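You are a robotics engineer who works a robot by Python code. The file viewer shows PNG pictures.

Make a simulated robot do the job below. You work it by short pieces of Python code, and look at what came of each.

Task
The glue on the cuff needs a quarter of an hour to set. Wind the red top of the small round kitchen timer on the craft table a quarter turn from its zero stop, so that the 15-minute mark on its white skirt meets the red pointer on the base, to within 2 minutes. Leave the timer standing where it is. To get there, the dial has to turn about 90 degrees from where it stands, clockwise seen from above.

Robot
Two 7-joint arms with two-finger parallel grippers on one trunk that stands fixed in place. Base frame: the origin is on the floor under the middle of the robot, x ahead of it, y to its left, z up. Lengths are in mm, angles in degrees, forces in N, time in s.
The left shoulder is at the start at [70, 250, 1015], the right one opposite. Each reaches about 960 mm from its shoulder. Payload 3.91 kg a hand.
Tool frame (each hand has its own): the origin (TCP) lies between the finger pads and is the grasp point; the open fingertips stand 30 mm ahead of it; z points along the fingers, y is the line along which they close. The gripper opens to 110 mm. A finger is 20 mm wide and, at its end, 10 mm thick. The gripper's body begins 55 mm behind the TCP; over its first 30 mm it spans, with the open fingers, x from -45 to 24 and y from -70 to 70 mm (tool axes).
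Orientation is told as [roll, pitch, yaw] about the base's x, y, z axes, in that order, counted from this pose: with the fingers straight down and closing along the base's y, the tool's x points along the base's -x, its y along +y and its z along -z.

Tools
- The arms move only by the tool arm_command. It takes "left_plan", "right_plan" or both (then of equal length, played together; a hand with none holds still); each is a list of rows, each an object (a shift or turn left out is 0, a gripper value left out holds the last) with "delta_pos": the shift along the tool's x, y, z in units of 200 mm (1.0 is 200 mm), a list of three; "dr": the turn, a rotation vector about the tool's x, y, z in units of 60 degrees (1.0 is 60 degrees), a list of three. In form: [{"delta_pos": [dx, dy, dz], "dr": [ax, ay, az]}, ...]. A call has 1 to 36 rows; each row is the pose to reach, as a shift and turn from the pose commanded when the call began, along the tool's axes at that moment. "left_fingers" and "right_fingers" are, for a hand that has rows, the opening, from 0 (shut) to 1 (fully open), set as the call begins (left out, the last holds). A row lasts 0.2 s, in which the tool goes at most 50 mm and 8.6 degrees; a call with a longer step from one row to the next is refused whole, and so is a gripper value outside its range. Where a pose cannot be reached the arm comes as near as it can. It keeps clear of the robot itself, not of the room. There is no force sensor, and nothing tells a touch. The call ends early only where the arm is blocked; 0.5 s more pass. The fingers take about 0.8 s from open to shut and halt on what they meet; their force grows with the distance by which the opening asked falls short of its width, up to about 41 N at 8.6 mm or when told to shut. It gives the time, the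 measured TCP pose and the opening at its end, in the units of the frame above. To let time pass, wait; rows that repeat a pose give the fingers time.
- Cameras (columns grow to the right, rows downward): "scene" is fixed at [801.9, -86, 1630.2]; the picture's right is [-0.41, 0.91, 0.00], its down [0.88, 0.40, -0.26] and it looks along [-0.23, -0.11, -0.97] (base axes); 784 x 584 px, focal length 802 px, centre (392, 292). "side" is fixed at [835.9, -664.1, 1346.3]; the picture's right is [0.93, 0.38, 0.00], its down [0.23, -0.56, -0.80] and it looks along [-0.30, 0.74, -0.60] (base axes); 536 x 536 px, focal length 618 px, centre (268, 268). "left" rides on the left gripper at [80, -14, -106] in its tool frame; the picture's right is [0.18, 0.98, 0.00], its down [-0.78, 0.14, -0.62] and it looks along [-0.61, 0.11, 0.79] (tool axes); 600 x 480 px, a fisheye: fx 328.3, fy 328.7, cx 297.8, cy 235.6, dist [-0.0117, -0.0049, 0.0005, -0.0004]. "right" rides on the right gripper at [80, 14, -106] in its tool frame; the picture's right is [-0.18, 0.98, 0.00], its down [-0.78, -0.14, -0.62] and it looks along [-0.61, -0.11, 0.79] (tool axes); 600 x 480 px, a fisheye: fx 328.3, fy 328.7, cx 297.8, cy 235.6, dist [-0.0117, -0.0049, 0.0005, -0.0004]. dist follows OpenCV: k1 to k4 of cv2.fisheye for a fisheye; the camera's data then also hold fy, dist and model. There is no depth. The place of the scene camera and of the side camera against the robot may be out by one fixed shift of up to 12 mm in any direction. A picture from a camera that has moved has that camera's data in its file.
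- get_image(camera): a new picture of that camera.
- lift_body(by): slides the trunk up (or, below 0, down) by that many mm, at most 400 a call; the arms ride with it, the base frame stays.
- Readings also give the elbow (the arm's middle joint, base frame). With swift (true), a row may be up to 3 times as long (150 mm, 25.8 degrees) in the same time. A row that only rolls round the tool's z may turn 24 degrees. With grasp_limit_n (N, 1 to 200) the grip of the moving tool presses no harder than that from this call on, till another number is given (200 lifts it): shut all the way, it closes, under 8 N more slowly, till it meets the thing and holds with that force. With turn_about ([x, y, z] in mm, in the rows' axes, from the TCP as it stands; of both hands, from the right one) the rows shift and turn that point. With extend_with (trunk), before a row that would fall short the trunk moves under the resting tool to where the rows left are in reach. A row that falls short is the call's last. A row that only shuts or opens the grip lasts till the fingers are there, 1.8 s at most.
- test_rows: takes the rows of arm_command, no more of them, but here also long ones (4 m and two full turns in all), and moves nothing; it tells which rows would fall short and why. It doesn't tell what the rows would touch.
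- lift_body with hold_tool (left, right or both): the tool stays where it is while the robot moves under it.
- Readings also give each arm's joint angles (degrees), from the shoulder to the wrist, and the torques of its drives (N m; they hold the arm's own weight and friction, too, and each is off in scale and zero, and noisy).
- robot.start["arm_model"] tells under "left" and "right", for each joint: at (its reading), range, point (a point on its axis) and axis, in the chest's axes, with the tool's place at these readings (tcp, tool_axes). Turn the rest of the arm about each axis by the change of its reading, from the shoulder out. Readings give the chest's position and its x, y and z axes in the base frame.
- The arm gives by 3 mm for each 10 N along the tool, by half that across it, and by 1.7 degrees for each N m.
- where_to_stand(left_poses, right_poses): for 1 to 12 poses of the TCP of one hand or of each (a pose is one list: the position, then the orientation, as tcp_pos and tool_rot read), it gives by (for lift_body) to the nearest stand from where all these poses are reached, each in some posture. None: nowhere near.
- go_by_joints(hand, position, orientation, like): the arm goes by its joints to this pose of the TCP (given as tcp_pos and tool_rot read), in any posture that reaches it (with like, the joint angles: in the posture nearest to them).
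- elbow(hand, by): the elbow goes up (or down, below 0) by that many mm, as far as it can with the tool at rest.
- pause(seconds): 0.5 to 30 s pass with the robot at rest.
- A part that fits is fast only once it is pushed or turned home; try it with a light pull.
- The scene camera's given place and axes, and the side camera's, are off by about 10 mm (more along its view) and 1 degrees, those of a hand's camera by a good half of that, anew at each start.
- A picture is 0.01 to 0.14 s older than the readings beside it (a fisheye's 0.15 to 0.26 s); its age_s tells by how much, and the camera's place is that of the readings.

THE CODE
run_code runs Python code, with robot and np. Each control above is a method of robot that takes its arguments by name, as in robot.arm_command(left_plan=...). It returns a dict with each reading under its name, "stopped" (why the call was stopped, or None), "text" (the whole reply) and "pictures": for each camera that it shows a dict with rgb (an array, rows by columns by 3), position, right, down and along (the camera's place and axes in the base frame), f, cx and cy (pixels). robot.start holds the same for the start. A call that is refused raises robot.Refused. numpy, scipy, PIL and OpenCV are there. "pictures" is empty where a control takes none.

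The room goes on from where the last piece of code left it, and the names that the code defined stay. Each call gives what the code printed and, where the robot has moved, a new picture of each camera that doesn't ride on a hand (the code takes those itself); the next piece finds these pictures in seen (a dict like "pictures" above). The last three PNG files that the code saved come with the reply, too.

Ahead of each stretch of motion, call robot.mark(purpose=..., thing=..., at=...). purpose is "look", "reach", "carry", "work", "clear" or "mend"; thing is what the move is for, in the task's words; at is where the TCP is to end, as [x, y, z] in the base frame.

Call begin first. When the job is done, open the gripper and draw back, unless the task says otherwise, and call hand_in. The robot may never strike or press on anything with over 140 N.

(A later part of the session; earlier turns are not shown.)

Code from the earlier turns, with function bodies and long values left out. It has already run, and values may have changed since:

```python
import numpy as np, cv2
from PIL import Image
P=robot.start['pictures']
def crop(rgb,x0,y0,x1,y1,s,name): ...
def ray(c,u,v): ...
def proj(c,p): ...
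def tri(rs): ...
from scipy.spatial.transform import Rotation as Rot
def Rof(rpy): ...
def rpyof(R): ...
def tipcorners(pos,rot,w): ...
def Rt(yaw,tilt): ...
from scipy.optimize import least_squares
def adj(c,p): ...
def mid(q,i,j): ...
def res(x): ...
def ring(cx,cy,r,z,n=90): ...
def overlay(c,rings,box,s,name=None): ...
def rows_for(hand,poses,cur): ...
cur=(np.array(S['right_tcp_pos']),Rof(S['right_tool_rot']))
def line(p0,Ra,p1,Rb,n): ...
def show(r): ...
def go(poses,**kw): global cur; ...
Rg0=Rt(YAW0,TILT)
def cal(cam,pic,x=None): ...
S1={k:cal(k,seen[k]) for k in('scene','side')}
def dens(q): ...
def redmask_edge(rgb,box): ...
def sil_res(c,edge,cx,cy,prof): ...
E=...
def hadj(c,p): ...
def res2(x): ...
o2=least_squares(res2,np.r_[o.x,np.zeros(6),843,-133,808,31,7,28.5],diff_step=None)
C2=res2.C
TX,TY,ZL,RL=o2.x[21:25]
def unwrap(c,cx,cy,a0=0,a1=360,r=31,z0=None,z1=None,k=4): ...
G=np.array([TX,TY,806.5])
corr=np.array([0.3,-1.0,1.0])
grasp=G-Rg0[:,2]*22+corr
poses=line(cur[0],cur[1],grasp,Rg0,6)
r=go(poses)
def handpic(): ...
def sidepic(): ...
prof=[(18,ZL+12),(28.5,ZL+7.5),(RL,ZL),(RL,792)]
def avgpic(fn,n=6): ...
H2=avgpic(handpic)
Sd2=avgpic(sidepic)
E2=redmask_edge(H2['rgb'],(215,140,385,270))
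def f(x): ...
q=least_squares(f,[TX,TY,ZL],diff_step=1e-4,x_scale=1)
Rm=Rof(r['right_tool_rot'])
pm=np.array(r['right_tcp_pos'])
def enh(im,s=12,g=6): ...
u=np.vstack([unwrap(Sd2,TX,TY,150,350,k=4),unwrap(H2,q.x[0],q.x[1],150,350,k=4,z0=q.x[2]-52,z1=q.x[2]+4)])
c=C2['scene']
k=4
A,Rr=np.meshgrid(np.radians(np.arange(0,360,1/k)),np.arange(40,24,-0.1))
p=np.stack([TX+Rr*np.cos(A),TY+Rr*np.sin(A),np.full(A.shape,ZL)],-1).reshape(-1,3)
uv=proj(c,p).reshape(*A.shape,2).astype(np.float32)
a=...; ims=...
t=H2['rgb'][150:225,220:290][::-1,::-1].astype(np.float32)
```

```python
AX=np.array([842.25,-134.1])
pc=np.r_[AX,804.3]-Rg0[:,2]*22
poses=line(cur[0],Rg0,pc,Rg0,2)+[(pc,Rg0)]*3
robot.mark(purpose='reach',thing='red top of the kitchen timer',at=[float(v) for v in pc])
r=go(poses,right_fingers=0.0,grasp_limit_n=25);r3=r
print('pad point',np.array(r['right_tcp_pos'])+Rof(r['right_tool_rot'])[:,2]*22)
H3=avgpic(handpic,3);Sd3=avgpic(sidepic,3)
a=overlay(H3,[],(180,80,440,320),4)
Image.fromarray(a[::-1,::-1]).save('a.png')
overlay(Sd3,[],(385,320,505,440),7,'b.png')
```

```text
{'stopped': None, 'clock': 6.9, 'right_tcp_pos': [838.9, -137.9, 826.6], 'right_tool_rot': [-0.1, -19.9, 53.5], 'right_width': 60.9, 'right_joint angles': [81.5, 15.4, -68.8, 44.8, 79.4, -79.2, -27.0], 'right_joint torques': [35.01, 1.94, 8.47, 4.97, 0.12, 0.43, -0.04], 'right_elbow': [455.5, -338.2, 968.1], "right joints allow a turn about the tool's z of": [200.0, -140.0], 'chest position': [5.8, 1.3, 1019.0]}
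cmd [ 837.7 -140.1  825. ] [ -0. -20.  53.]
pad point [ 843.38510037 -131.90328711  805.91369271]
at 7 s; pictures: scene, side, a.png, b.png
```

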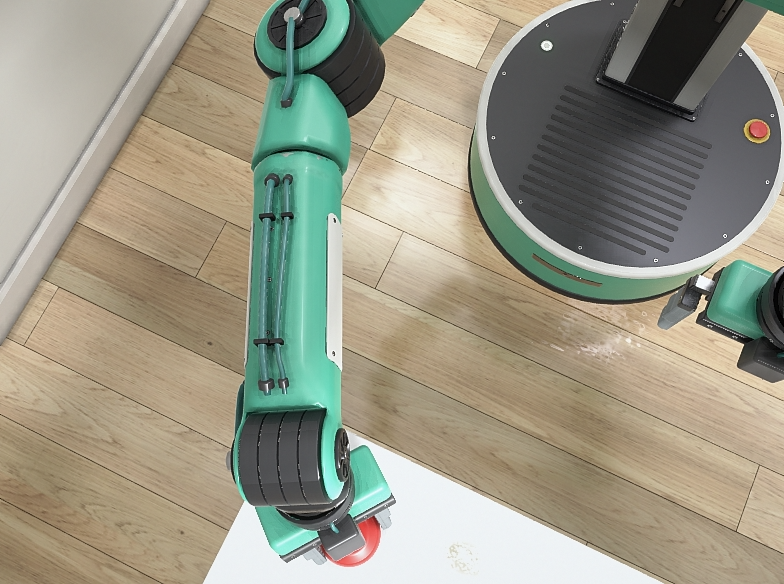

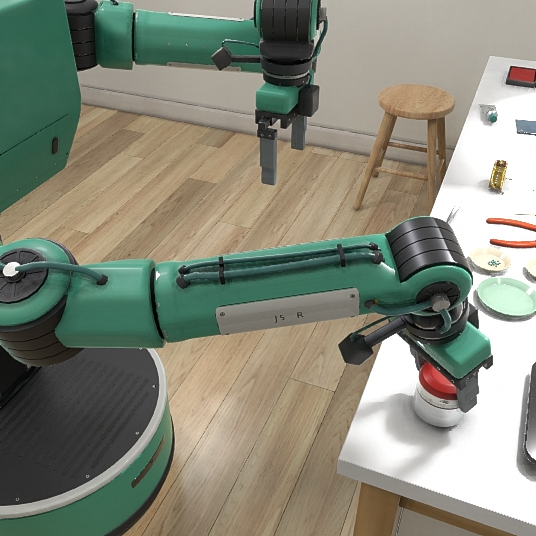

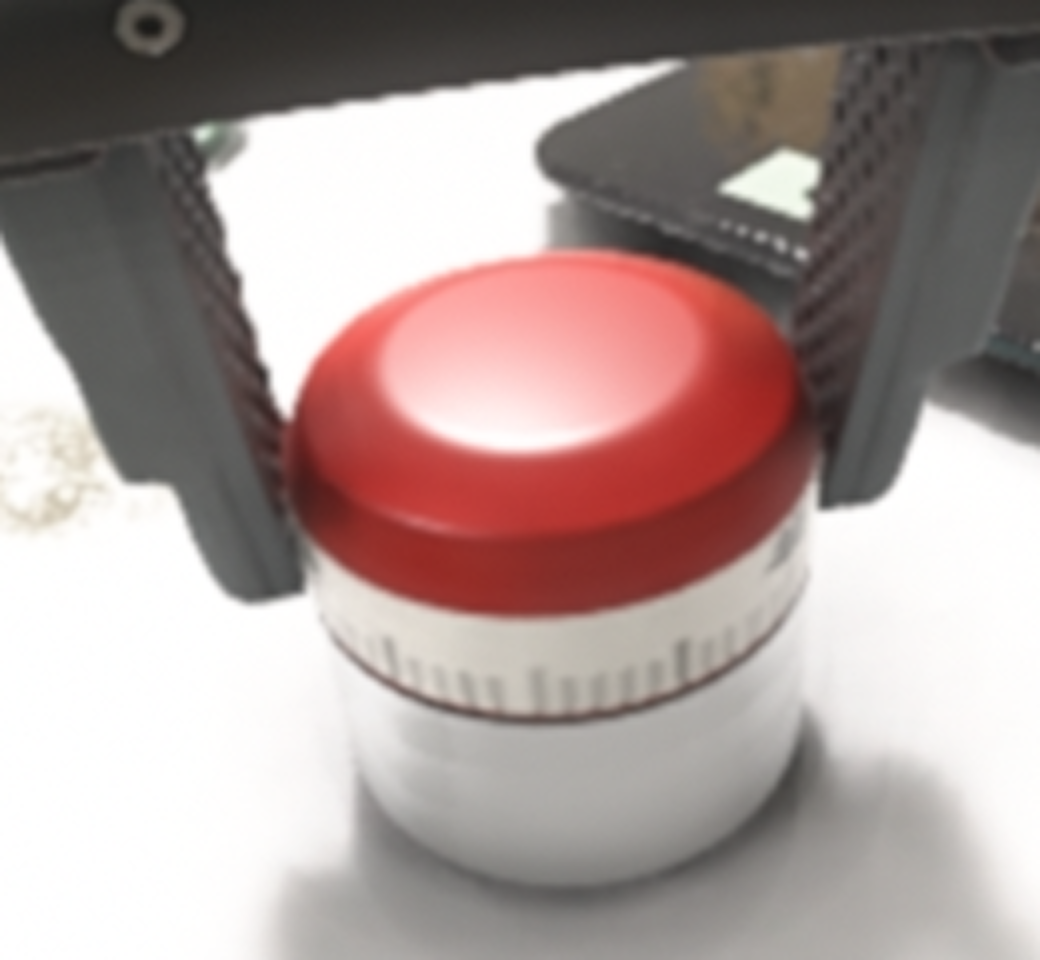

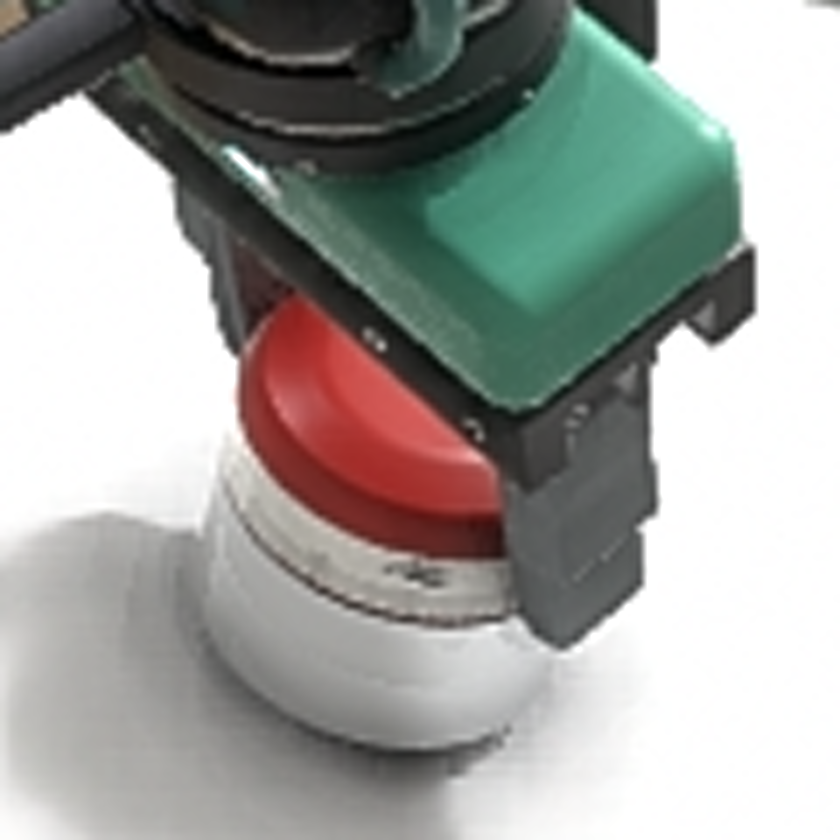

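```python
AXr=np.array([842.7,-134.3,0])
p0,Ra=cur
def turned(a,dz):
    Q=Rot.from_euler('z',-a,degrees=True).as_matrix()
    return (AXr+Q@(p0-AXr)+[0,0,dz],Q@Ra)
TURN=91;PRESS=-3.5;n=19
poses=[turned(0,PRESS*.6),turned(0,PRESS)]+[turned(TURN*(1-np.cos(np.pi*i/n))/2,PRESS) for i in range(1,n+1)]
t=robot.test_rows(right_plan=rows_for('right',poses,cur))['text'];print(t)
if 'every row' in t:
    robot.mark(purpose='work',thing='red top of the kitchen timer',at=[float(v) for v in poses[-1][0]])
    r=go(poses);r4=r
    print('pad point',np.array(r['right_tcp_pos'])+Rof(r['right_tool_rot'])[:,2]*22)
    H4=avgpic(handpic,3);Sd4=avgpic(sidepic,3)
    a=overlay(H4,[],(180,80,440,320),4)
    Image.fromarray(a[::-1,::-1]).save('a.png')
    overlay(Sd4,[],(385,320,505,440),7,'b.png')
```

```text
every row is in reach
{'stopped': None, 'clock': 11.3, 'right_tcp_pos': [835.7, -128.2, 826.2], 'right_tool_rot': [-0.3, -20.3, -37.7], 'right_width': 61.0, 'right_joint angles': [83.9, 7.8, -75.7, 44.2, 56.7, -88.9, 72.2], 'right_joint torques': [28.09, -0.55, 6.29, 4.58, 0.6, 0.24, -0.1], 'right_elbow': [466.6, -283.4, 978.7], "right joints allow a turn about the tool's z of": [100.0, -240.0], 'chest position': [3.6, 0.2, 1016.6]}
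cmd [ 837.  -129.2  821.5] [ -0. -20. -38.]
pad point [ 841.66855502 -132.95860972  805.56672628]
at 11 s; pictures: scene, side, a.png, b.png
```

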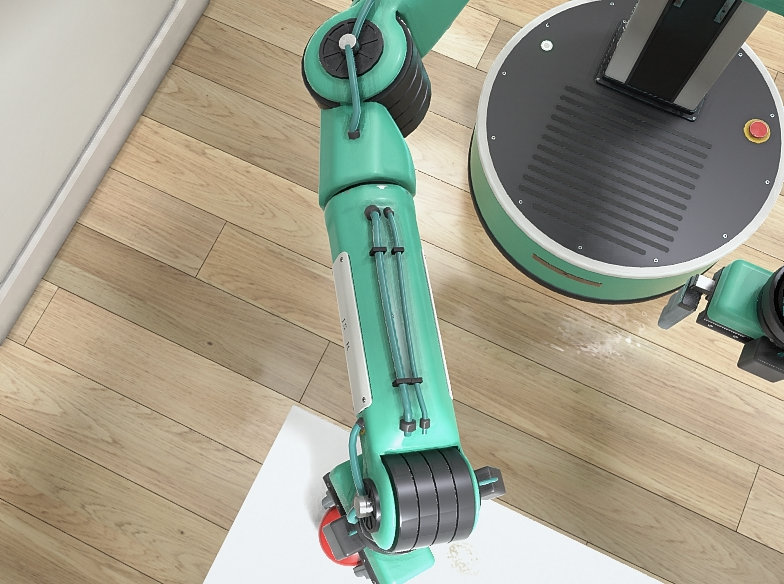

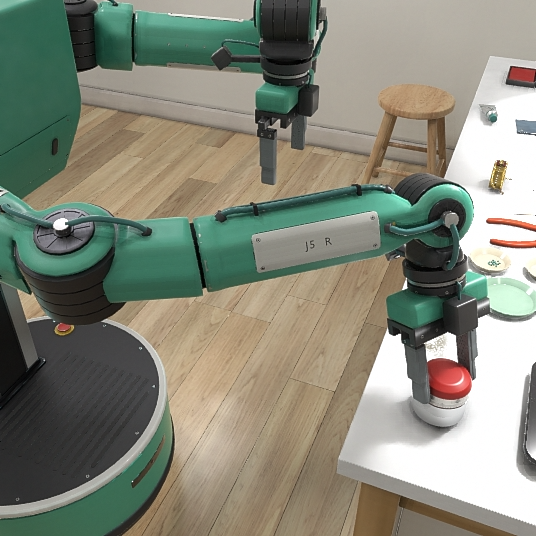

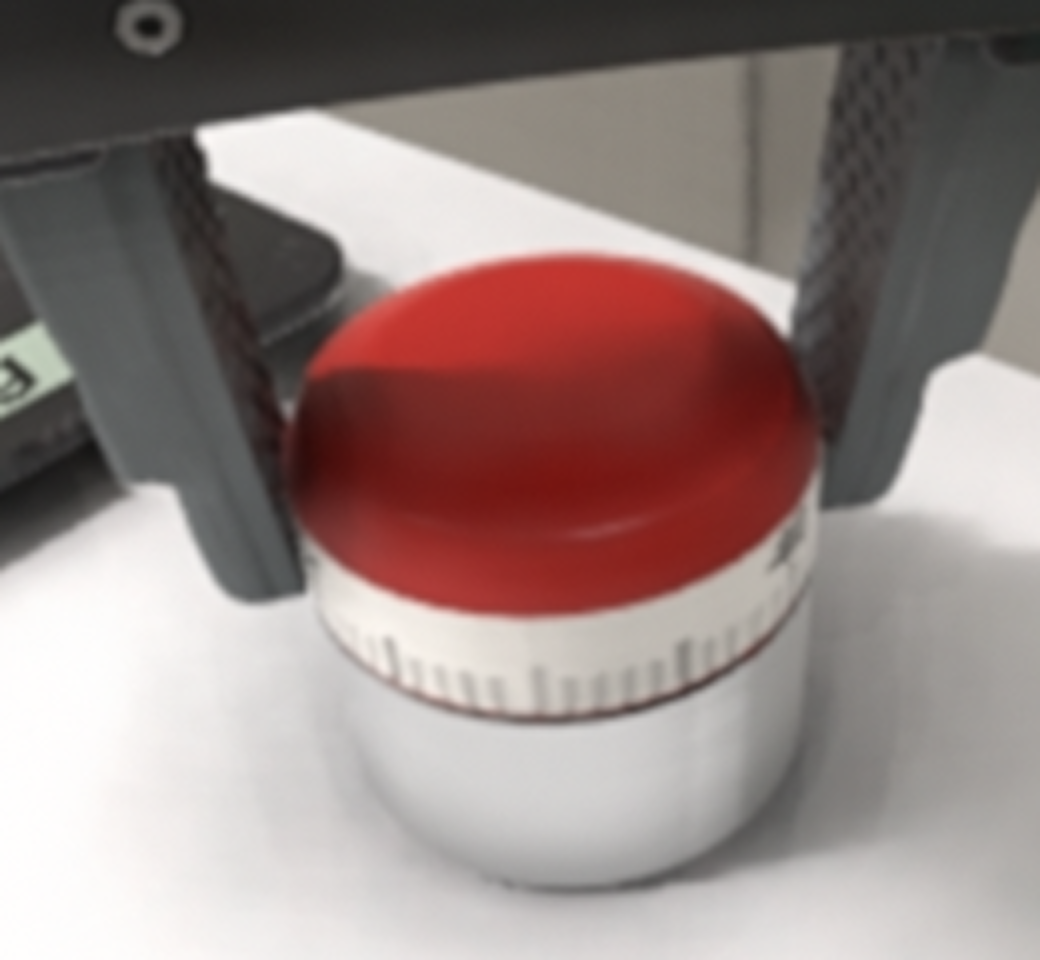

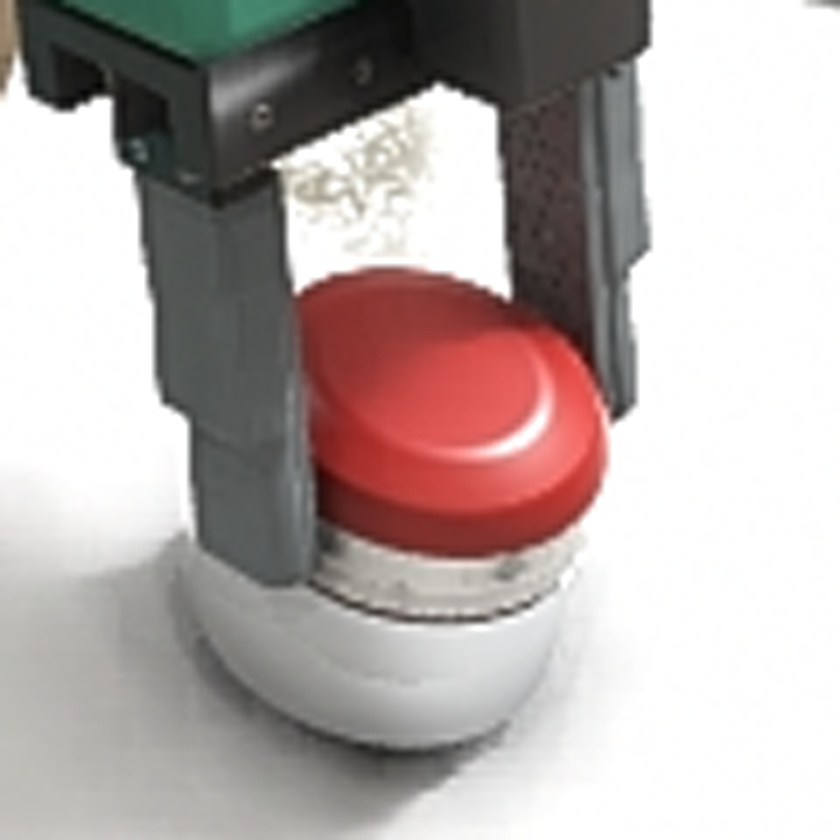

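```python
from scipy.optimize import minimize
Image.fromarray(np.vstack([unwrap(Sd4,TX-1,TY,190,350,k=5),unwrap(H4,TX-1,TY,60,220,k=5)])).save('a.png')
Rm=Rof(r['right_tool_rot']);pm=np.array(r['right_tcp_pos'])
camT={k:Rm.T@H4[k] for k in('right','down','along')};camP=Rm.T@(H4['position']-pm)
def camat(p,R):
    d=dict(H4);d['position']=p+R@camP
    for k in camT:d[k]=R@camT[k]
    return d
sh=np.array([70,-250,1016.]);nP=np.array([np.cos(np.radians(39)),np.sin(np.radians(39)),0]);PT=np.array([TX,TY,786])+31*nP
def hull(p,R):
    return np.array([p+R@np.array([x,y,z]) for x,y,z in[(x,y,30) for x in(-10,10) for y in(-65,-55,55,65)]+[(x,y,-55) for x in(-45,24) for y in(-70,0,70)]+[(95,14,-90)]])
def unpack(x): return x[:3]*100,Rot.from_rotvec(x[3:]).as_matrix()@cur[1]
def ev(x):
    p,R=unpack(x);c=camat(p,R);v=c['position']-PT;d=np.linalg.norm(v);cs=v@nP/d
    uv=proj(c,np.array([PT,[TX,TY,805]]));h=hull(p,R)
    clear=np.hypot(np.maximum(np.hypot(h[:,0]-TX,h[:,1]-TY)-31,0),np.maximum(h[:,2]-819,0)).min()
    return dict(d=d,cs=cs,uv=uv,reach=np.linalg.norm(p-190*R[:,2]-sh),low=h[:,2].min(),clear=clear,rot=np.degrees(np.linalg.norm(x[3:])),move=np.linalg.norm(p-cur[0]))
def cost(x,w):
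    e=ev(x);pen=lambda z:np.maximum(z,0)**2
    c=-np.log(max(e['cs'],1e-3)/e['d']**2)+w*e['rot']/90+e['move']/600
    c+=.01*(pen(e['reach']-750)+pen(860-e['low'])+pen(75-e['clear']))
    for u,v in e['uv']: c+=.002*(pen(v-140)+pen(60-v)+pen(90-u)+pen(u-510))
    return c
cands=[]
for w in(.3,.8,1.5):
    best=min((minimize(cost,np.r_[8.6,-.6,9.0,0,0,-a],args=(w,),method='Nelder-Mead',options=dict(maxiter=6000,maxfev=6000,adaptive=True)) for a in(.8,1.3,1.7)),key=lambda z:z.fun)
    p,R=unpack(best.x);e=ev(best.x);cands.append((p,R))
    print(w,p.round(),rpyof(R).round(),'z',R[:,2].round(2),'cam',camat(p,R)['position'].round(),{k:np.round(v,2).tolist() for k,v in e.items()})
    up=(cur[0]+[-10,5,65],cur[1])
    print(robot.test_rows(right_plan=rows_for('right',[up]+line(*up,p,R,8),cur))['text'])
```

```text
0.3 [732. -27. 895.] [  -0.  -20. -120.] z [-0.17 -0.29 -0.94] cam [800.  62. 965.] {'d': 259.73, 'cs': 0.23, 'uv': [[511.16, 82.69], [502.32, 129.5]], 'reach': 750.89, 'low': 863.53, 'clear': 74.46, 'rot': 82.04, 'move': 163.96}
every row is in reach
0.8 [733. -22. 892.] [   0.  -20. -118.] z [-0.16 -0.3  -0.94] cam [797.  69. 962.] {'d': 262.9, 'cs': 0.23, 'uv': [[510.82, 94.19], [500.81, 140.18]], 'reach': 750.77, 'low': 860.05, 'clear': 74.49, 'rot': 80.3, 'move': 165.13}
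every row is in reach
1.5 [828. -29. 910.] [ 29. -45. -91.] z [ 0.47 -0.62 -0.62] cam [793.  98. 923.] {'d': 262.07, 'cs': 0.29, 'uv': [[247.56, 98.34], [228.36, 140.18]], 'reach': 750.49, 'low': 861.97, 'clear': 74.47, 'rot': 50.08, 'move': 134.22}
every row is in reach
at 11 s; pictures: scene, side, a.png
```

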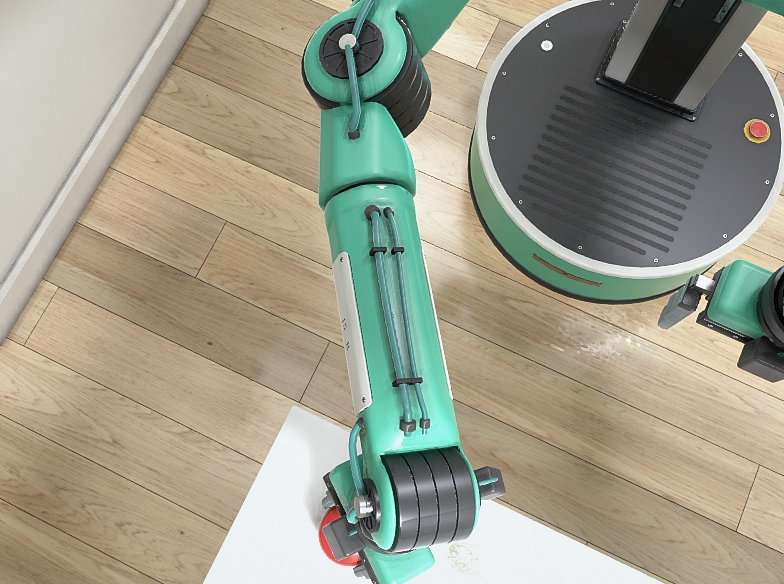

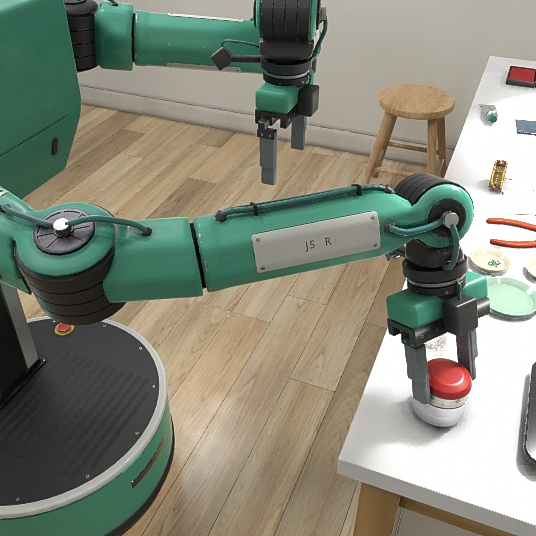

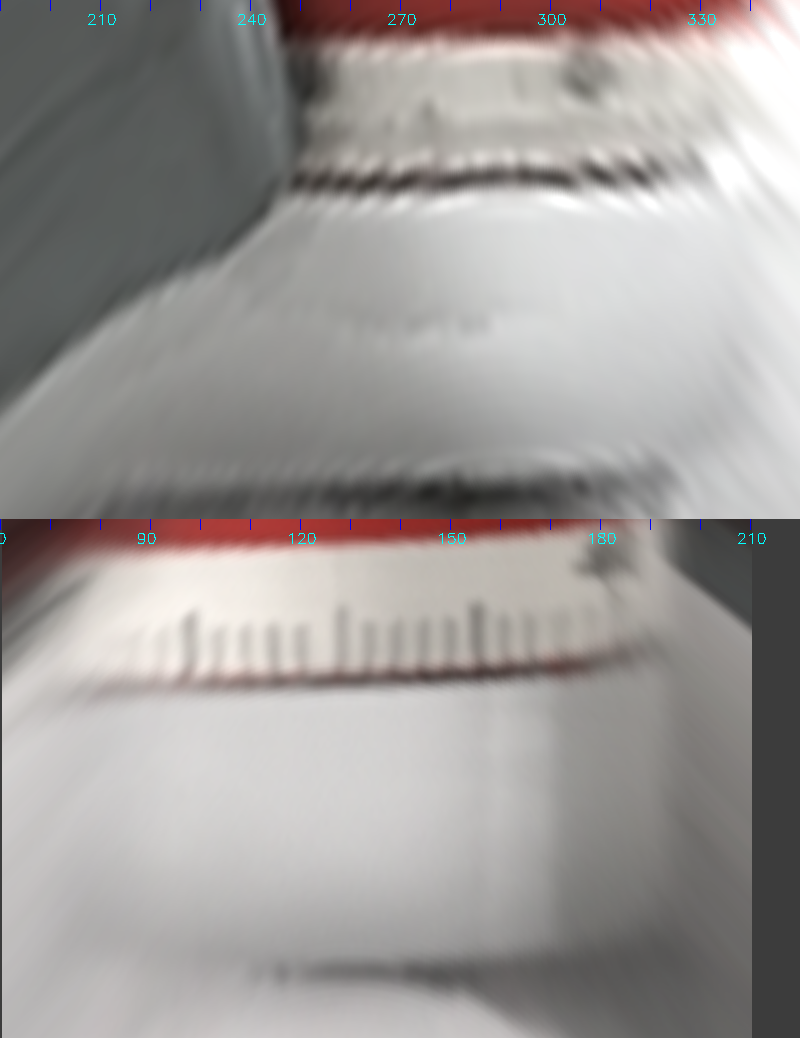

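```python
def cons(x):
    e=ev(x);p,R=unpack(x);c=camat(p,R);az=np.degrees(np.arctan2(c['position'][1]-TY,c['position'][0]-TX))
    o_=[(752-e['reach'])/50,(e['low']-860)/50,(e['clear']-65)/50,(AZMAX-az)/30]
    for u,v in e['uv']: o_+=[(170-v)/100,(v-50)/100,(u-80)/100,(520-u)/100]
    return np.array(o_)
def obj(x,w):
    e=ev(x);return -e['cs']*(220/e['d'])**2*3+w*e['rot']/90+e['move']/800
rng=np.random.default_rng(0);cands=[]
for AZMAX,w in((80,.8),(70,.8),(60,.8),(70,.3)):
    sols=[]
    for i in range(12):
        x0=np.r_[rng.uniform(8,9.2),rng.uniform(-1.3,0),rng.uniform(9,9.6),rng.normal(0,.3,2),-rng.uniform(.8,1.8)]
        s=minimize(obj,x0,args=(w,),method='SLSQP',constraints=dict(type='ineq',fun=cons),options=dict(maxiter=100))
        if cons(s.x).min()>-.02: sols.append(s)
    if not sols: print(AZMAX,'none');continue
    best=min(sols,key=lambda z:z.fun)
    p,R=unpack(best.x);e=ev(best.x);cands.append((p,R))
    print(AZMAX,w,p.round(),rpyof(R).round(),'z',R[:,2].round(2),'cam',camat(p,R)['position'].round(),{k:np.round(v,2).tolist() for k,v in e.items()})
    up=(cur[0]+[-10,5,65],cur[1])
    print(robot.test_rows(right_plan=rows_for('right',[up]+line(*up,p,R,8),cur))['text'])
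```

```text
80 0.8 [ 875. -134.  946.] [  51.  -35. -119.] z [ 0.5  -0.69 -0.52] cam [865.  -3. 962.] {'d': 207.94, 'cs': 0.33, 'uv': [[80.0, 50.0], [80.0, 110.94]], 'reach': 752.0, 'low': 884.0, 'clear': 65.0, 'rot': 71.66, 'move': 130.66}
every row is in reach
70 0.8 [ 877. -164.  948.] [  43.  -25. -118.] z [ 0.44 -0.6  -0.67] cam [876. -39. 991.] {'d': 218.07, 'cs': 0.25, 'uv': [[80.0, 50.0], [80.0, 107.69]], 'reach': 752.0, 'low': 883.9, 'clear': 65.0, 'rot': 73.54, 'move': 137.02}
every row is in reach
60 0.8 [ 879. -182.  946.] [  38.  -20. -118.] z [ 0.42 -0.52 -0.75] cam [ 882.  -64. 1004.] {'d': 224.26, 'cs': 0.19, 'uv': [[81.4, 50.0], [80.0, 105.57]], 'reach': 752.0, 'low': 882.7, 'clear': 65.0, 'rot': 74.66, 'move': 141.42}
every row is in reach
70 0.3 [ 873. -163.  948.] [  43.  -25. -121.] z [ 0.43 -0.62 -0.66] cam [877. -38. 991.] {'d': 218.16, 'cs': 0.25, 'uv': [[80.0, 50.0], [82.23, 107.28]], 'reach': 752.0, 'low': 883.96, 'clear': 65.0, 'rot': 75.74, 'move': 136.21}
every row is in reach
at 11 s; pictures: scene, side
```

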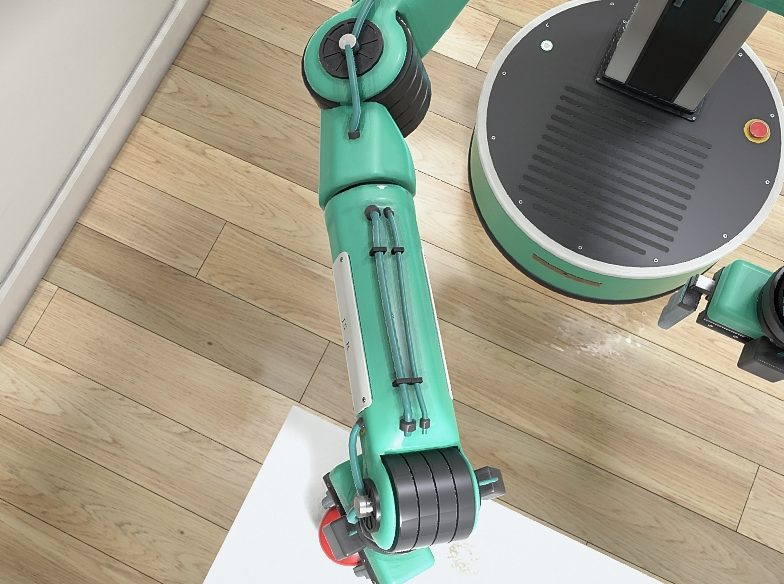

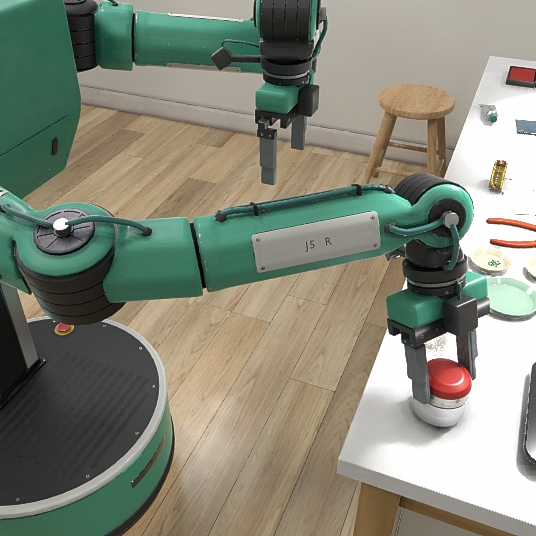

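```python
pl,Rl=cands[0]
pA,RA=cur
up=pA+[-6,5,58]
poses=[(pA+[0,0,2],RA),(pA+[0,0,3.5],RA),(pA+[0,0,4],RA)]+line(pA+[0,0,4],RA,up,RA,4)
look=line(up,RA,pl,Rl,14)
def clr(p,R):
    h=hull(p,R);return np.hypot(np.maximum(np.hypot(h[:,0]-TX,h[:,1]-TY)-31,0),np.maximum(h[:,2]-819,0)).min().round(),h[:,2].min().round()
print([clr(*q) for q in poses+look])
t=robot.test_rows(right_plan=rows_for('right',poses+look,cur))['text'];print(t)
if 'every row' in t and min(clr(*q)[0] for q in poses+look)>15:
    robot.mark(purpose='clear',thing='red top of the kitchen timer',at=[float(v) for v in up])
    r=go(poses,right_fingers=1.0)
    H5=avgpic(handpic,2);Sd5=avgpic(sidepic,2)
    robot.mark(purpose='look',thing='15-minute mark and red pointer of the kitchen timer',at=[float(v) for v in pl])
    r=go(look)
    H6=avgpic(handpic,5);Sd6=avgpic(sidepic,3)
    Image.fromarray(H6['rgb']).resize((1200,960),Image.BICUBIC).save('a.png')
    u,v=proj(H6,[TX,TY,795])[0].astype(int)
    a=overlay(H6,[],(max(u-75,0),max(v-75,0),u+75,v+75),7)
    Image.fromarray(a[::-1,::-1]).save('b.png')
    Image.fromarray(np.vstack([unwrap(Sd6,TX-1,TY,190,350,k=5),unwrap(H6,TX-1,TY,0,160,k=5)])).save('c.png')
```

```text
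[(np.float64(24.0), np.float64(792.0)), (np.float64(24.0), np.float64(793.0)), (np.float64(24.0), np.float64(794.0)), (np.float64(24.0), np.float64(802.0)), (np.float64(25.0), np.float64(821.0)), (np.float64(33.0), np.float64(840.0)), (np.float64(39.0), np.float64(848.0)), (np.float64(39.0), np.float64(848.0)), (np.float64(39.0), np.float64(850.0)), (np.float64(40.0), np.float64(852.0)), (np.float64(41.0), np.float64(855.0)), (np.float64(43.0), np.float64(858.0)), (np.float64(46.0), np.float64(862.0)), (np.float64(48.0), np.float64(865.0)), (np.float64(51.0), np.float64(869.0)), (np.float64(54.0), np.float64(873.0)), (np.float64(57.0), np.float64(876.0)), (np.float64(61.0), np.float64(880.0)), (np.float64(63.0), np.float64(882.0)), (np.float64(64.0), np.float64(883.0)), (np.float64(65.0), np.float64(884.0))]
every row is in reach
{'stopped': None, 'clock': 13.2, 'right_tcp_pos': [831.3, -121.7, 880.2], 'right_tool_rot': [-0.2, -20.2, -37.8], 'right_width': 109.8, 'right_joint angles': [87.3, 8.0, -74.4, 46.2, 57.8, -93.1, 72.5], 'right_joint torques': [34.86, 1.68, 8.19, 4.34, -0.31, 0.19, -0.02], 'right_elbow': [470.9, -285.3, 1010.6], "right joints allow a turn about the tool's z of": [100.0, -240.0], 'chest position': [5.3, 1.0, 1023.0]}
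cmd [ 831.  -124.2  879.5] [  0. -20. -38.]
{'stopped': None, 'clock': 16.9, 'right_tcp_pos': [874.8, -133.0, 949.8], 'right_tool_rot': [51.0, -35.3, -118.9], 'right_width': 109.8, 'right_joint angles': [89.7, -2.6, -82.8, 35.5, 24.6, -93.4, 135.5], 'right_joint torques': [34.53, 1.65, 6.71, 2.94, -0.87, 0.2, -0.03], 'right_elbow': [470.2, -214.4, 1026.3], "right joints allow a turn about the tool's z of": [40.0, -310.0], 'chest position': [5.5, 1.2, 1025.8]}
cmd [ 875.  -133.6  946.4] [  50.7  -35.2 -118.8]
at 17 s; pictures: scene, side, a.png, b.png, c.png
```

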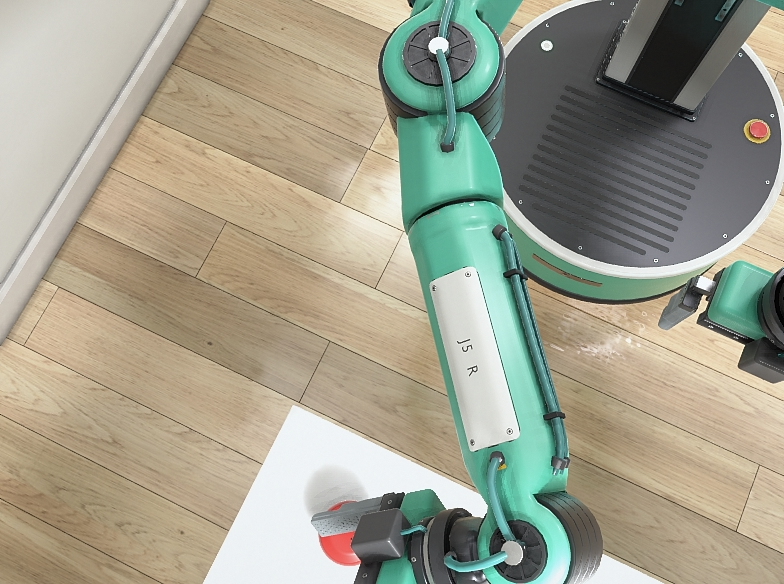

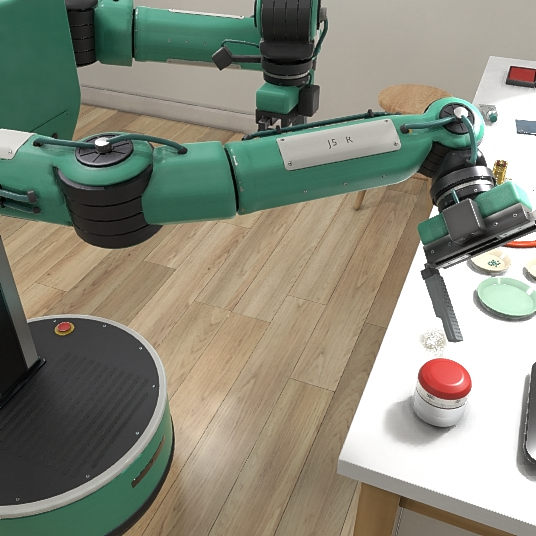

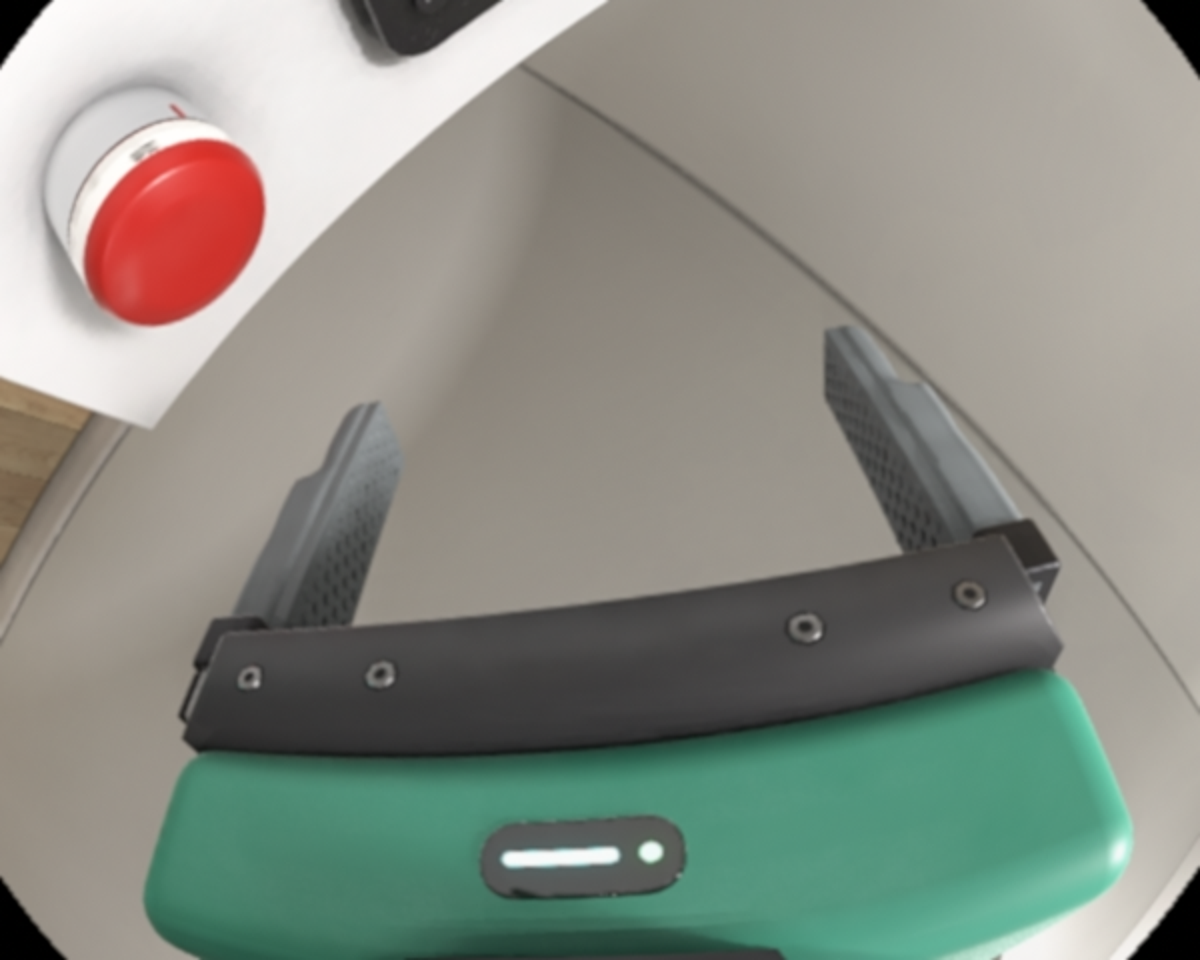

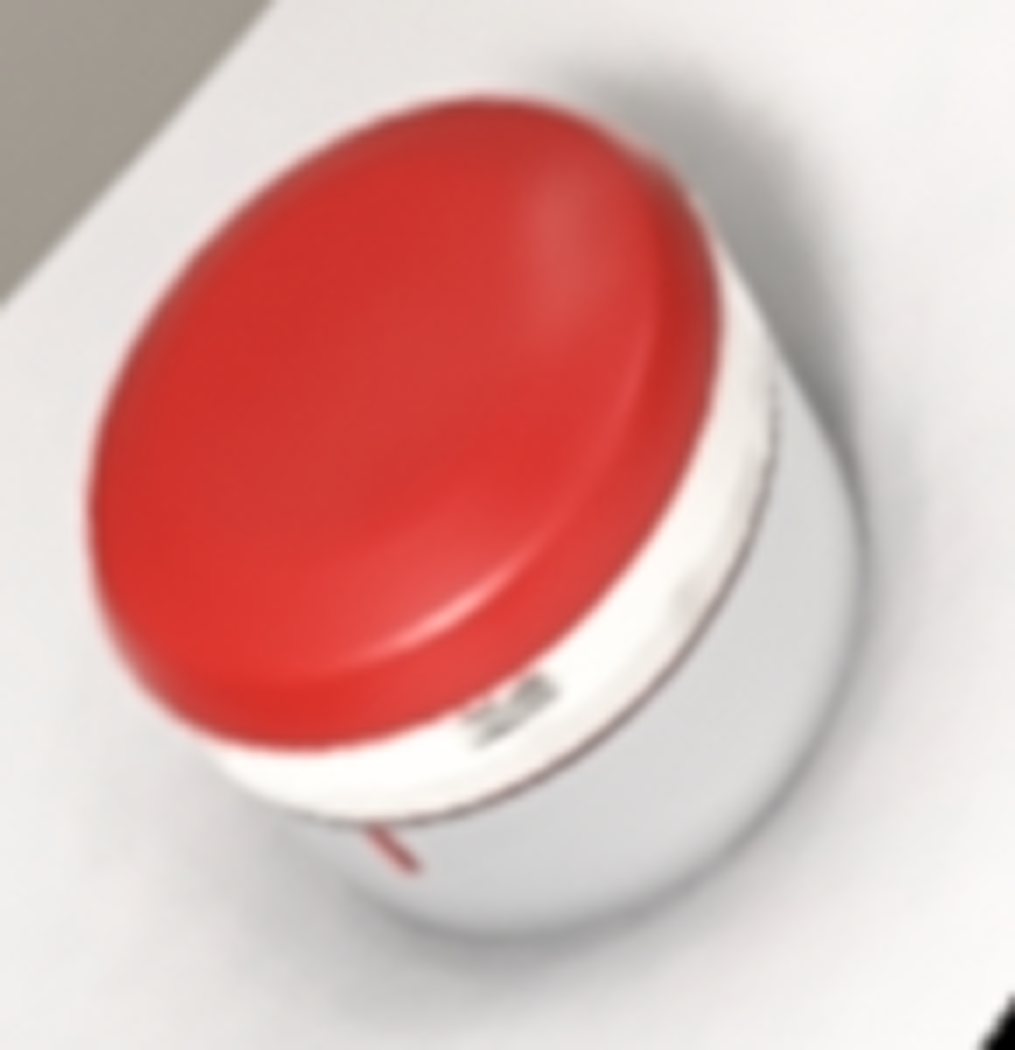

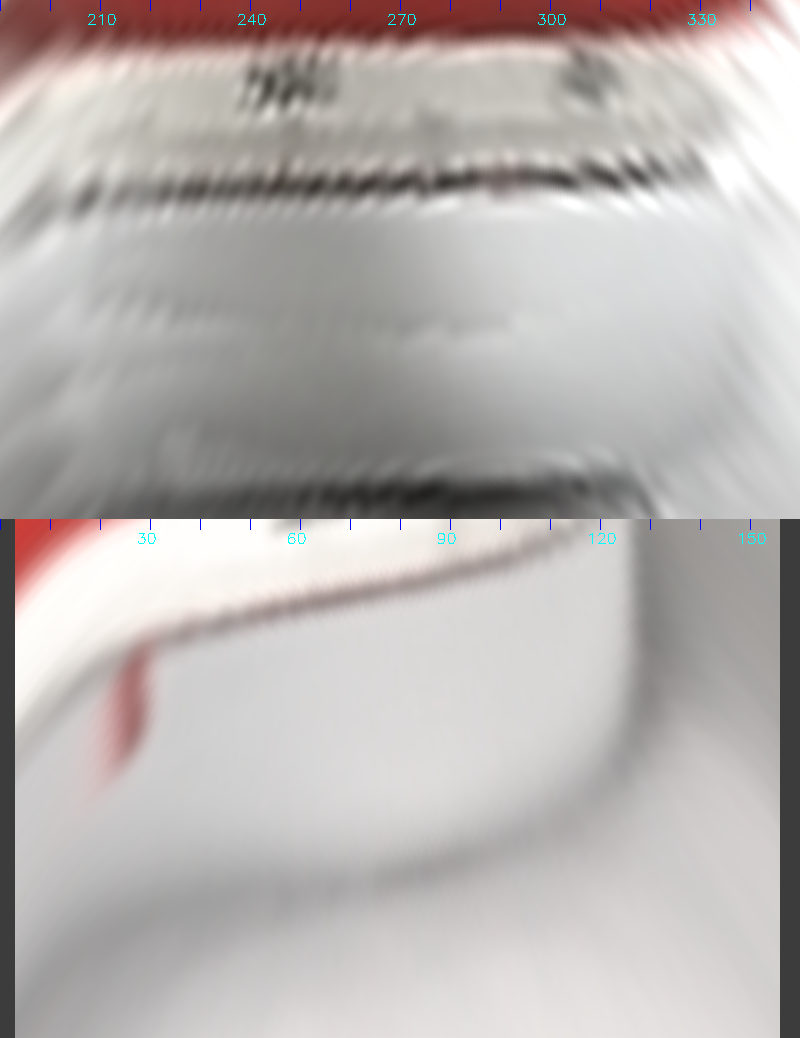

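```python
E6=redmask_edge(H6['rgb'],(35,64,145,175))
def f(x): 
    pr=[(RL,x[2]),(28.54,x[2]+7.5),(18,x[2]+12)]
    return sil_res(H6,E6,x[0],x[1],pr)
q=least_squares(f,[TX,TY,ZL],diff_step=1e-4);print(q.x,np.std(q.fun))
u=unwrap(H6,q.x[0],q.x[1],0,160,r=30.6,z0=q.x[2]-40,z1=q.x[2]+6,k=7)
Image.fromarray(np.vstack([u,np.dstack([enh(u,20,8)]*3)])).save('a.png')
def azim(c,uv,cx,cy,r=30.6):
    o_,d=ray(c,*uv);o2_=o_[:2]-[cx,cy];a=d[:2]@d[:2];b=o2_@d[:2];cc=o2_@o2_-r*r
    t=(-b-np.sqrt(b*b-a*cc))/a;p=o_+t*d;return round(np.degrees(np.arctan2(p[1]-cy,p[0]-cx)),1),round(p[2],1)
uu,vv=proj(H6,[TX,TY,795])[0].astype(int)
def px(x,y): return (uu+75-x/7-.5,vv+75-y/7-.5)
for nme,xy in dict(ptr_top=(372,828),ptr_bot=(414,870),label=(513,709),labL=(472,730),labR=(555,688)).items(): print(nme,azim(H6,px(*xy),q.x[0],q.x[1]))
Es=redmask_edge(Sd6['rgb'],(405,345,490,415));print('side shift px',Es.mean(0)-E['side'].mean(0))
Image.fromarray(np.hstack([cv2.resize(p_[330:440,395:505],None,fx=6,fy=6,interpolation=cv2.INTER_CUBIC) for p_ in(P['side']['rgb'],Sd6['rgb'])])).save('b.png')
```

```text
[ 843.9949811  -139.36485148  809.33851345] 0.2557669947751738
ptr_top (np.float64(35.2), np.float64(793.2))
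ptr_bot (np.float64(35.3), np.float64(783.0))
label (np.float64(69.1), np.float64(806.1))
labL (np.float64(62.4), np.float64(806.4))
labR (np.float64(75.8), np.float64(805.1))
side shift px [-0.76494595 -0.24863272]
at 17 s; pictures: a.png, b.png
```

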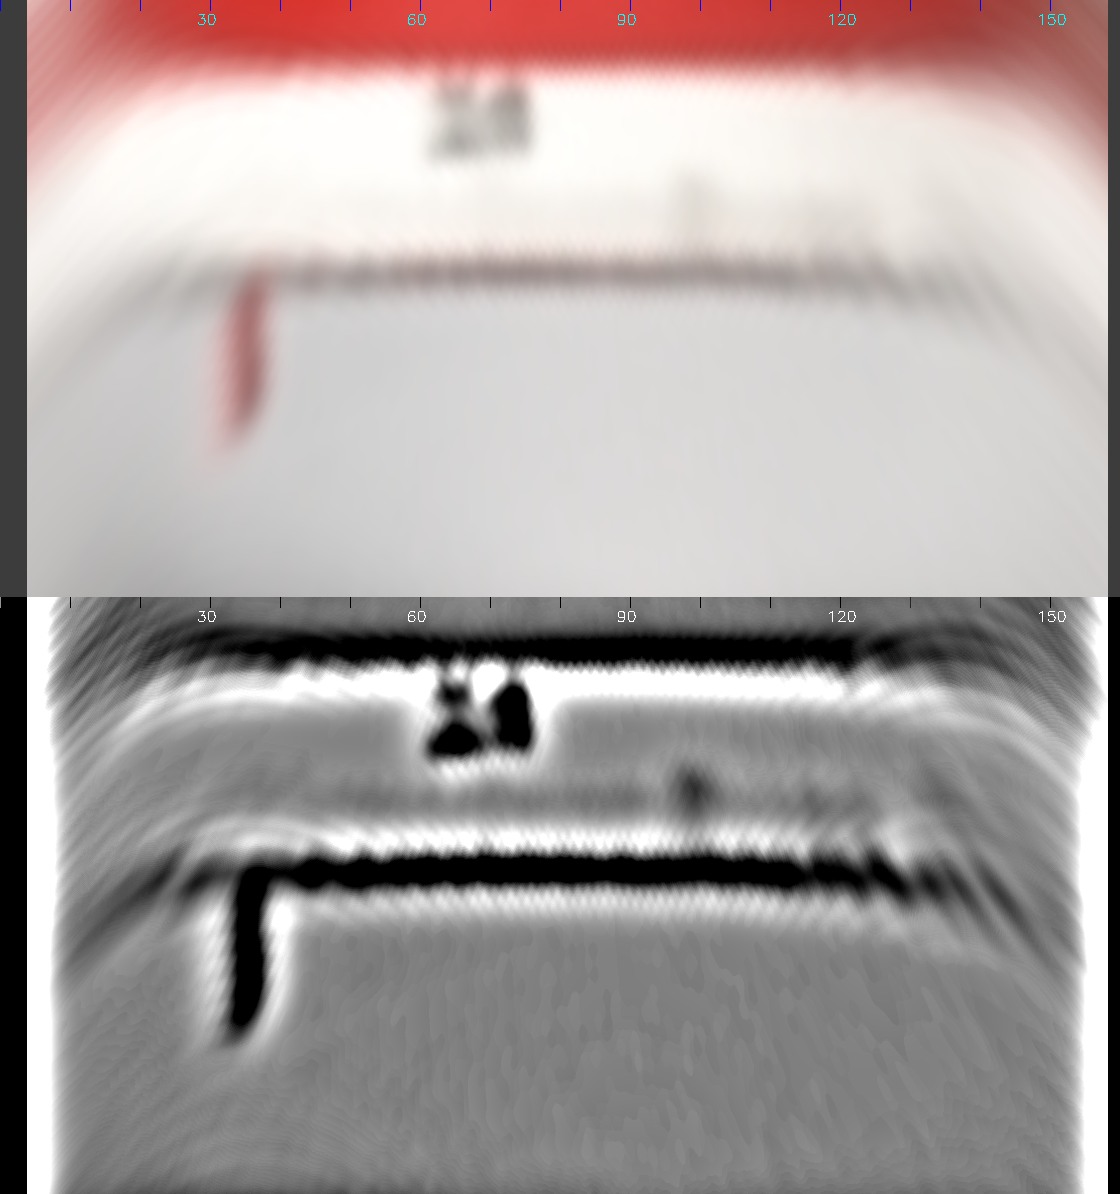

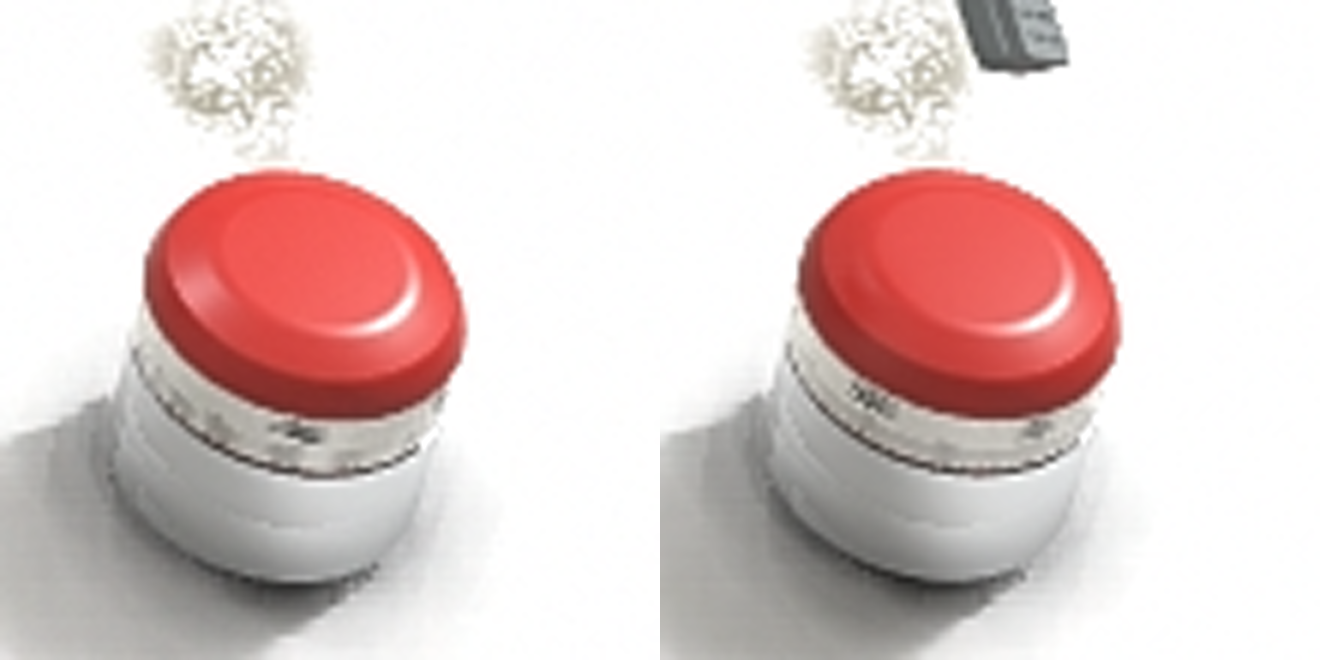

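Request:
hand_in()

```text
Handed in.
```

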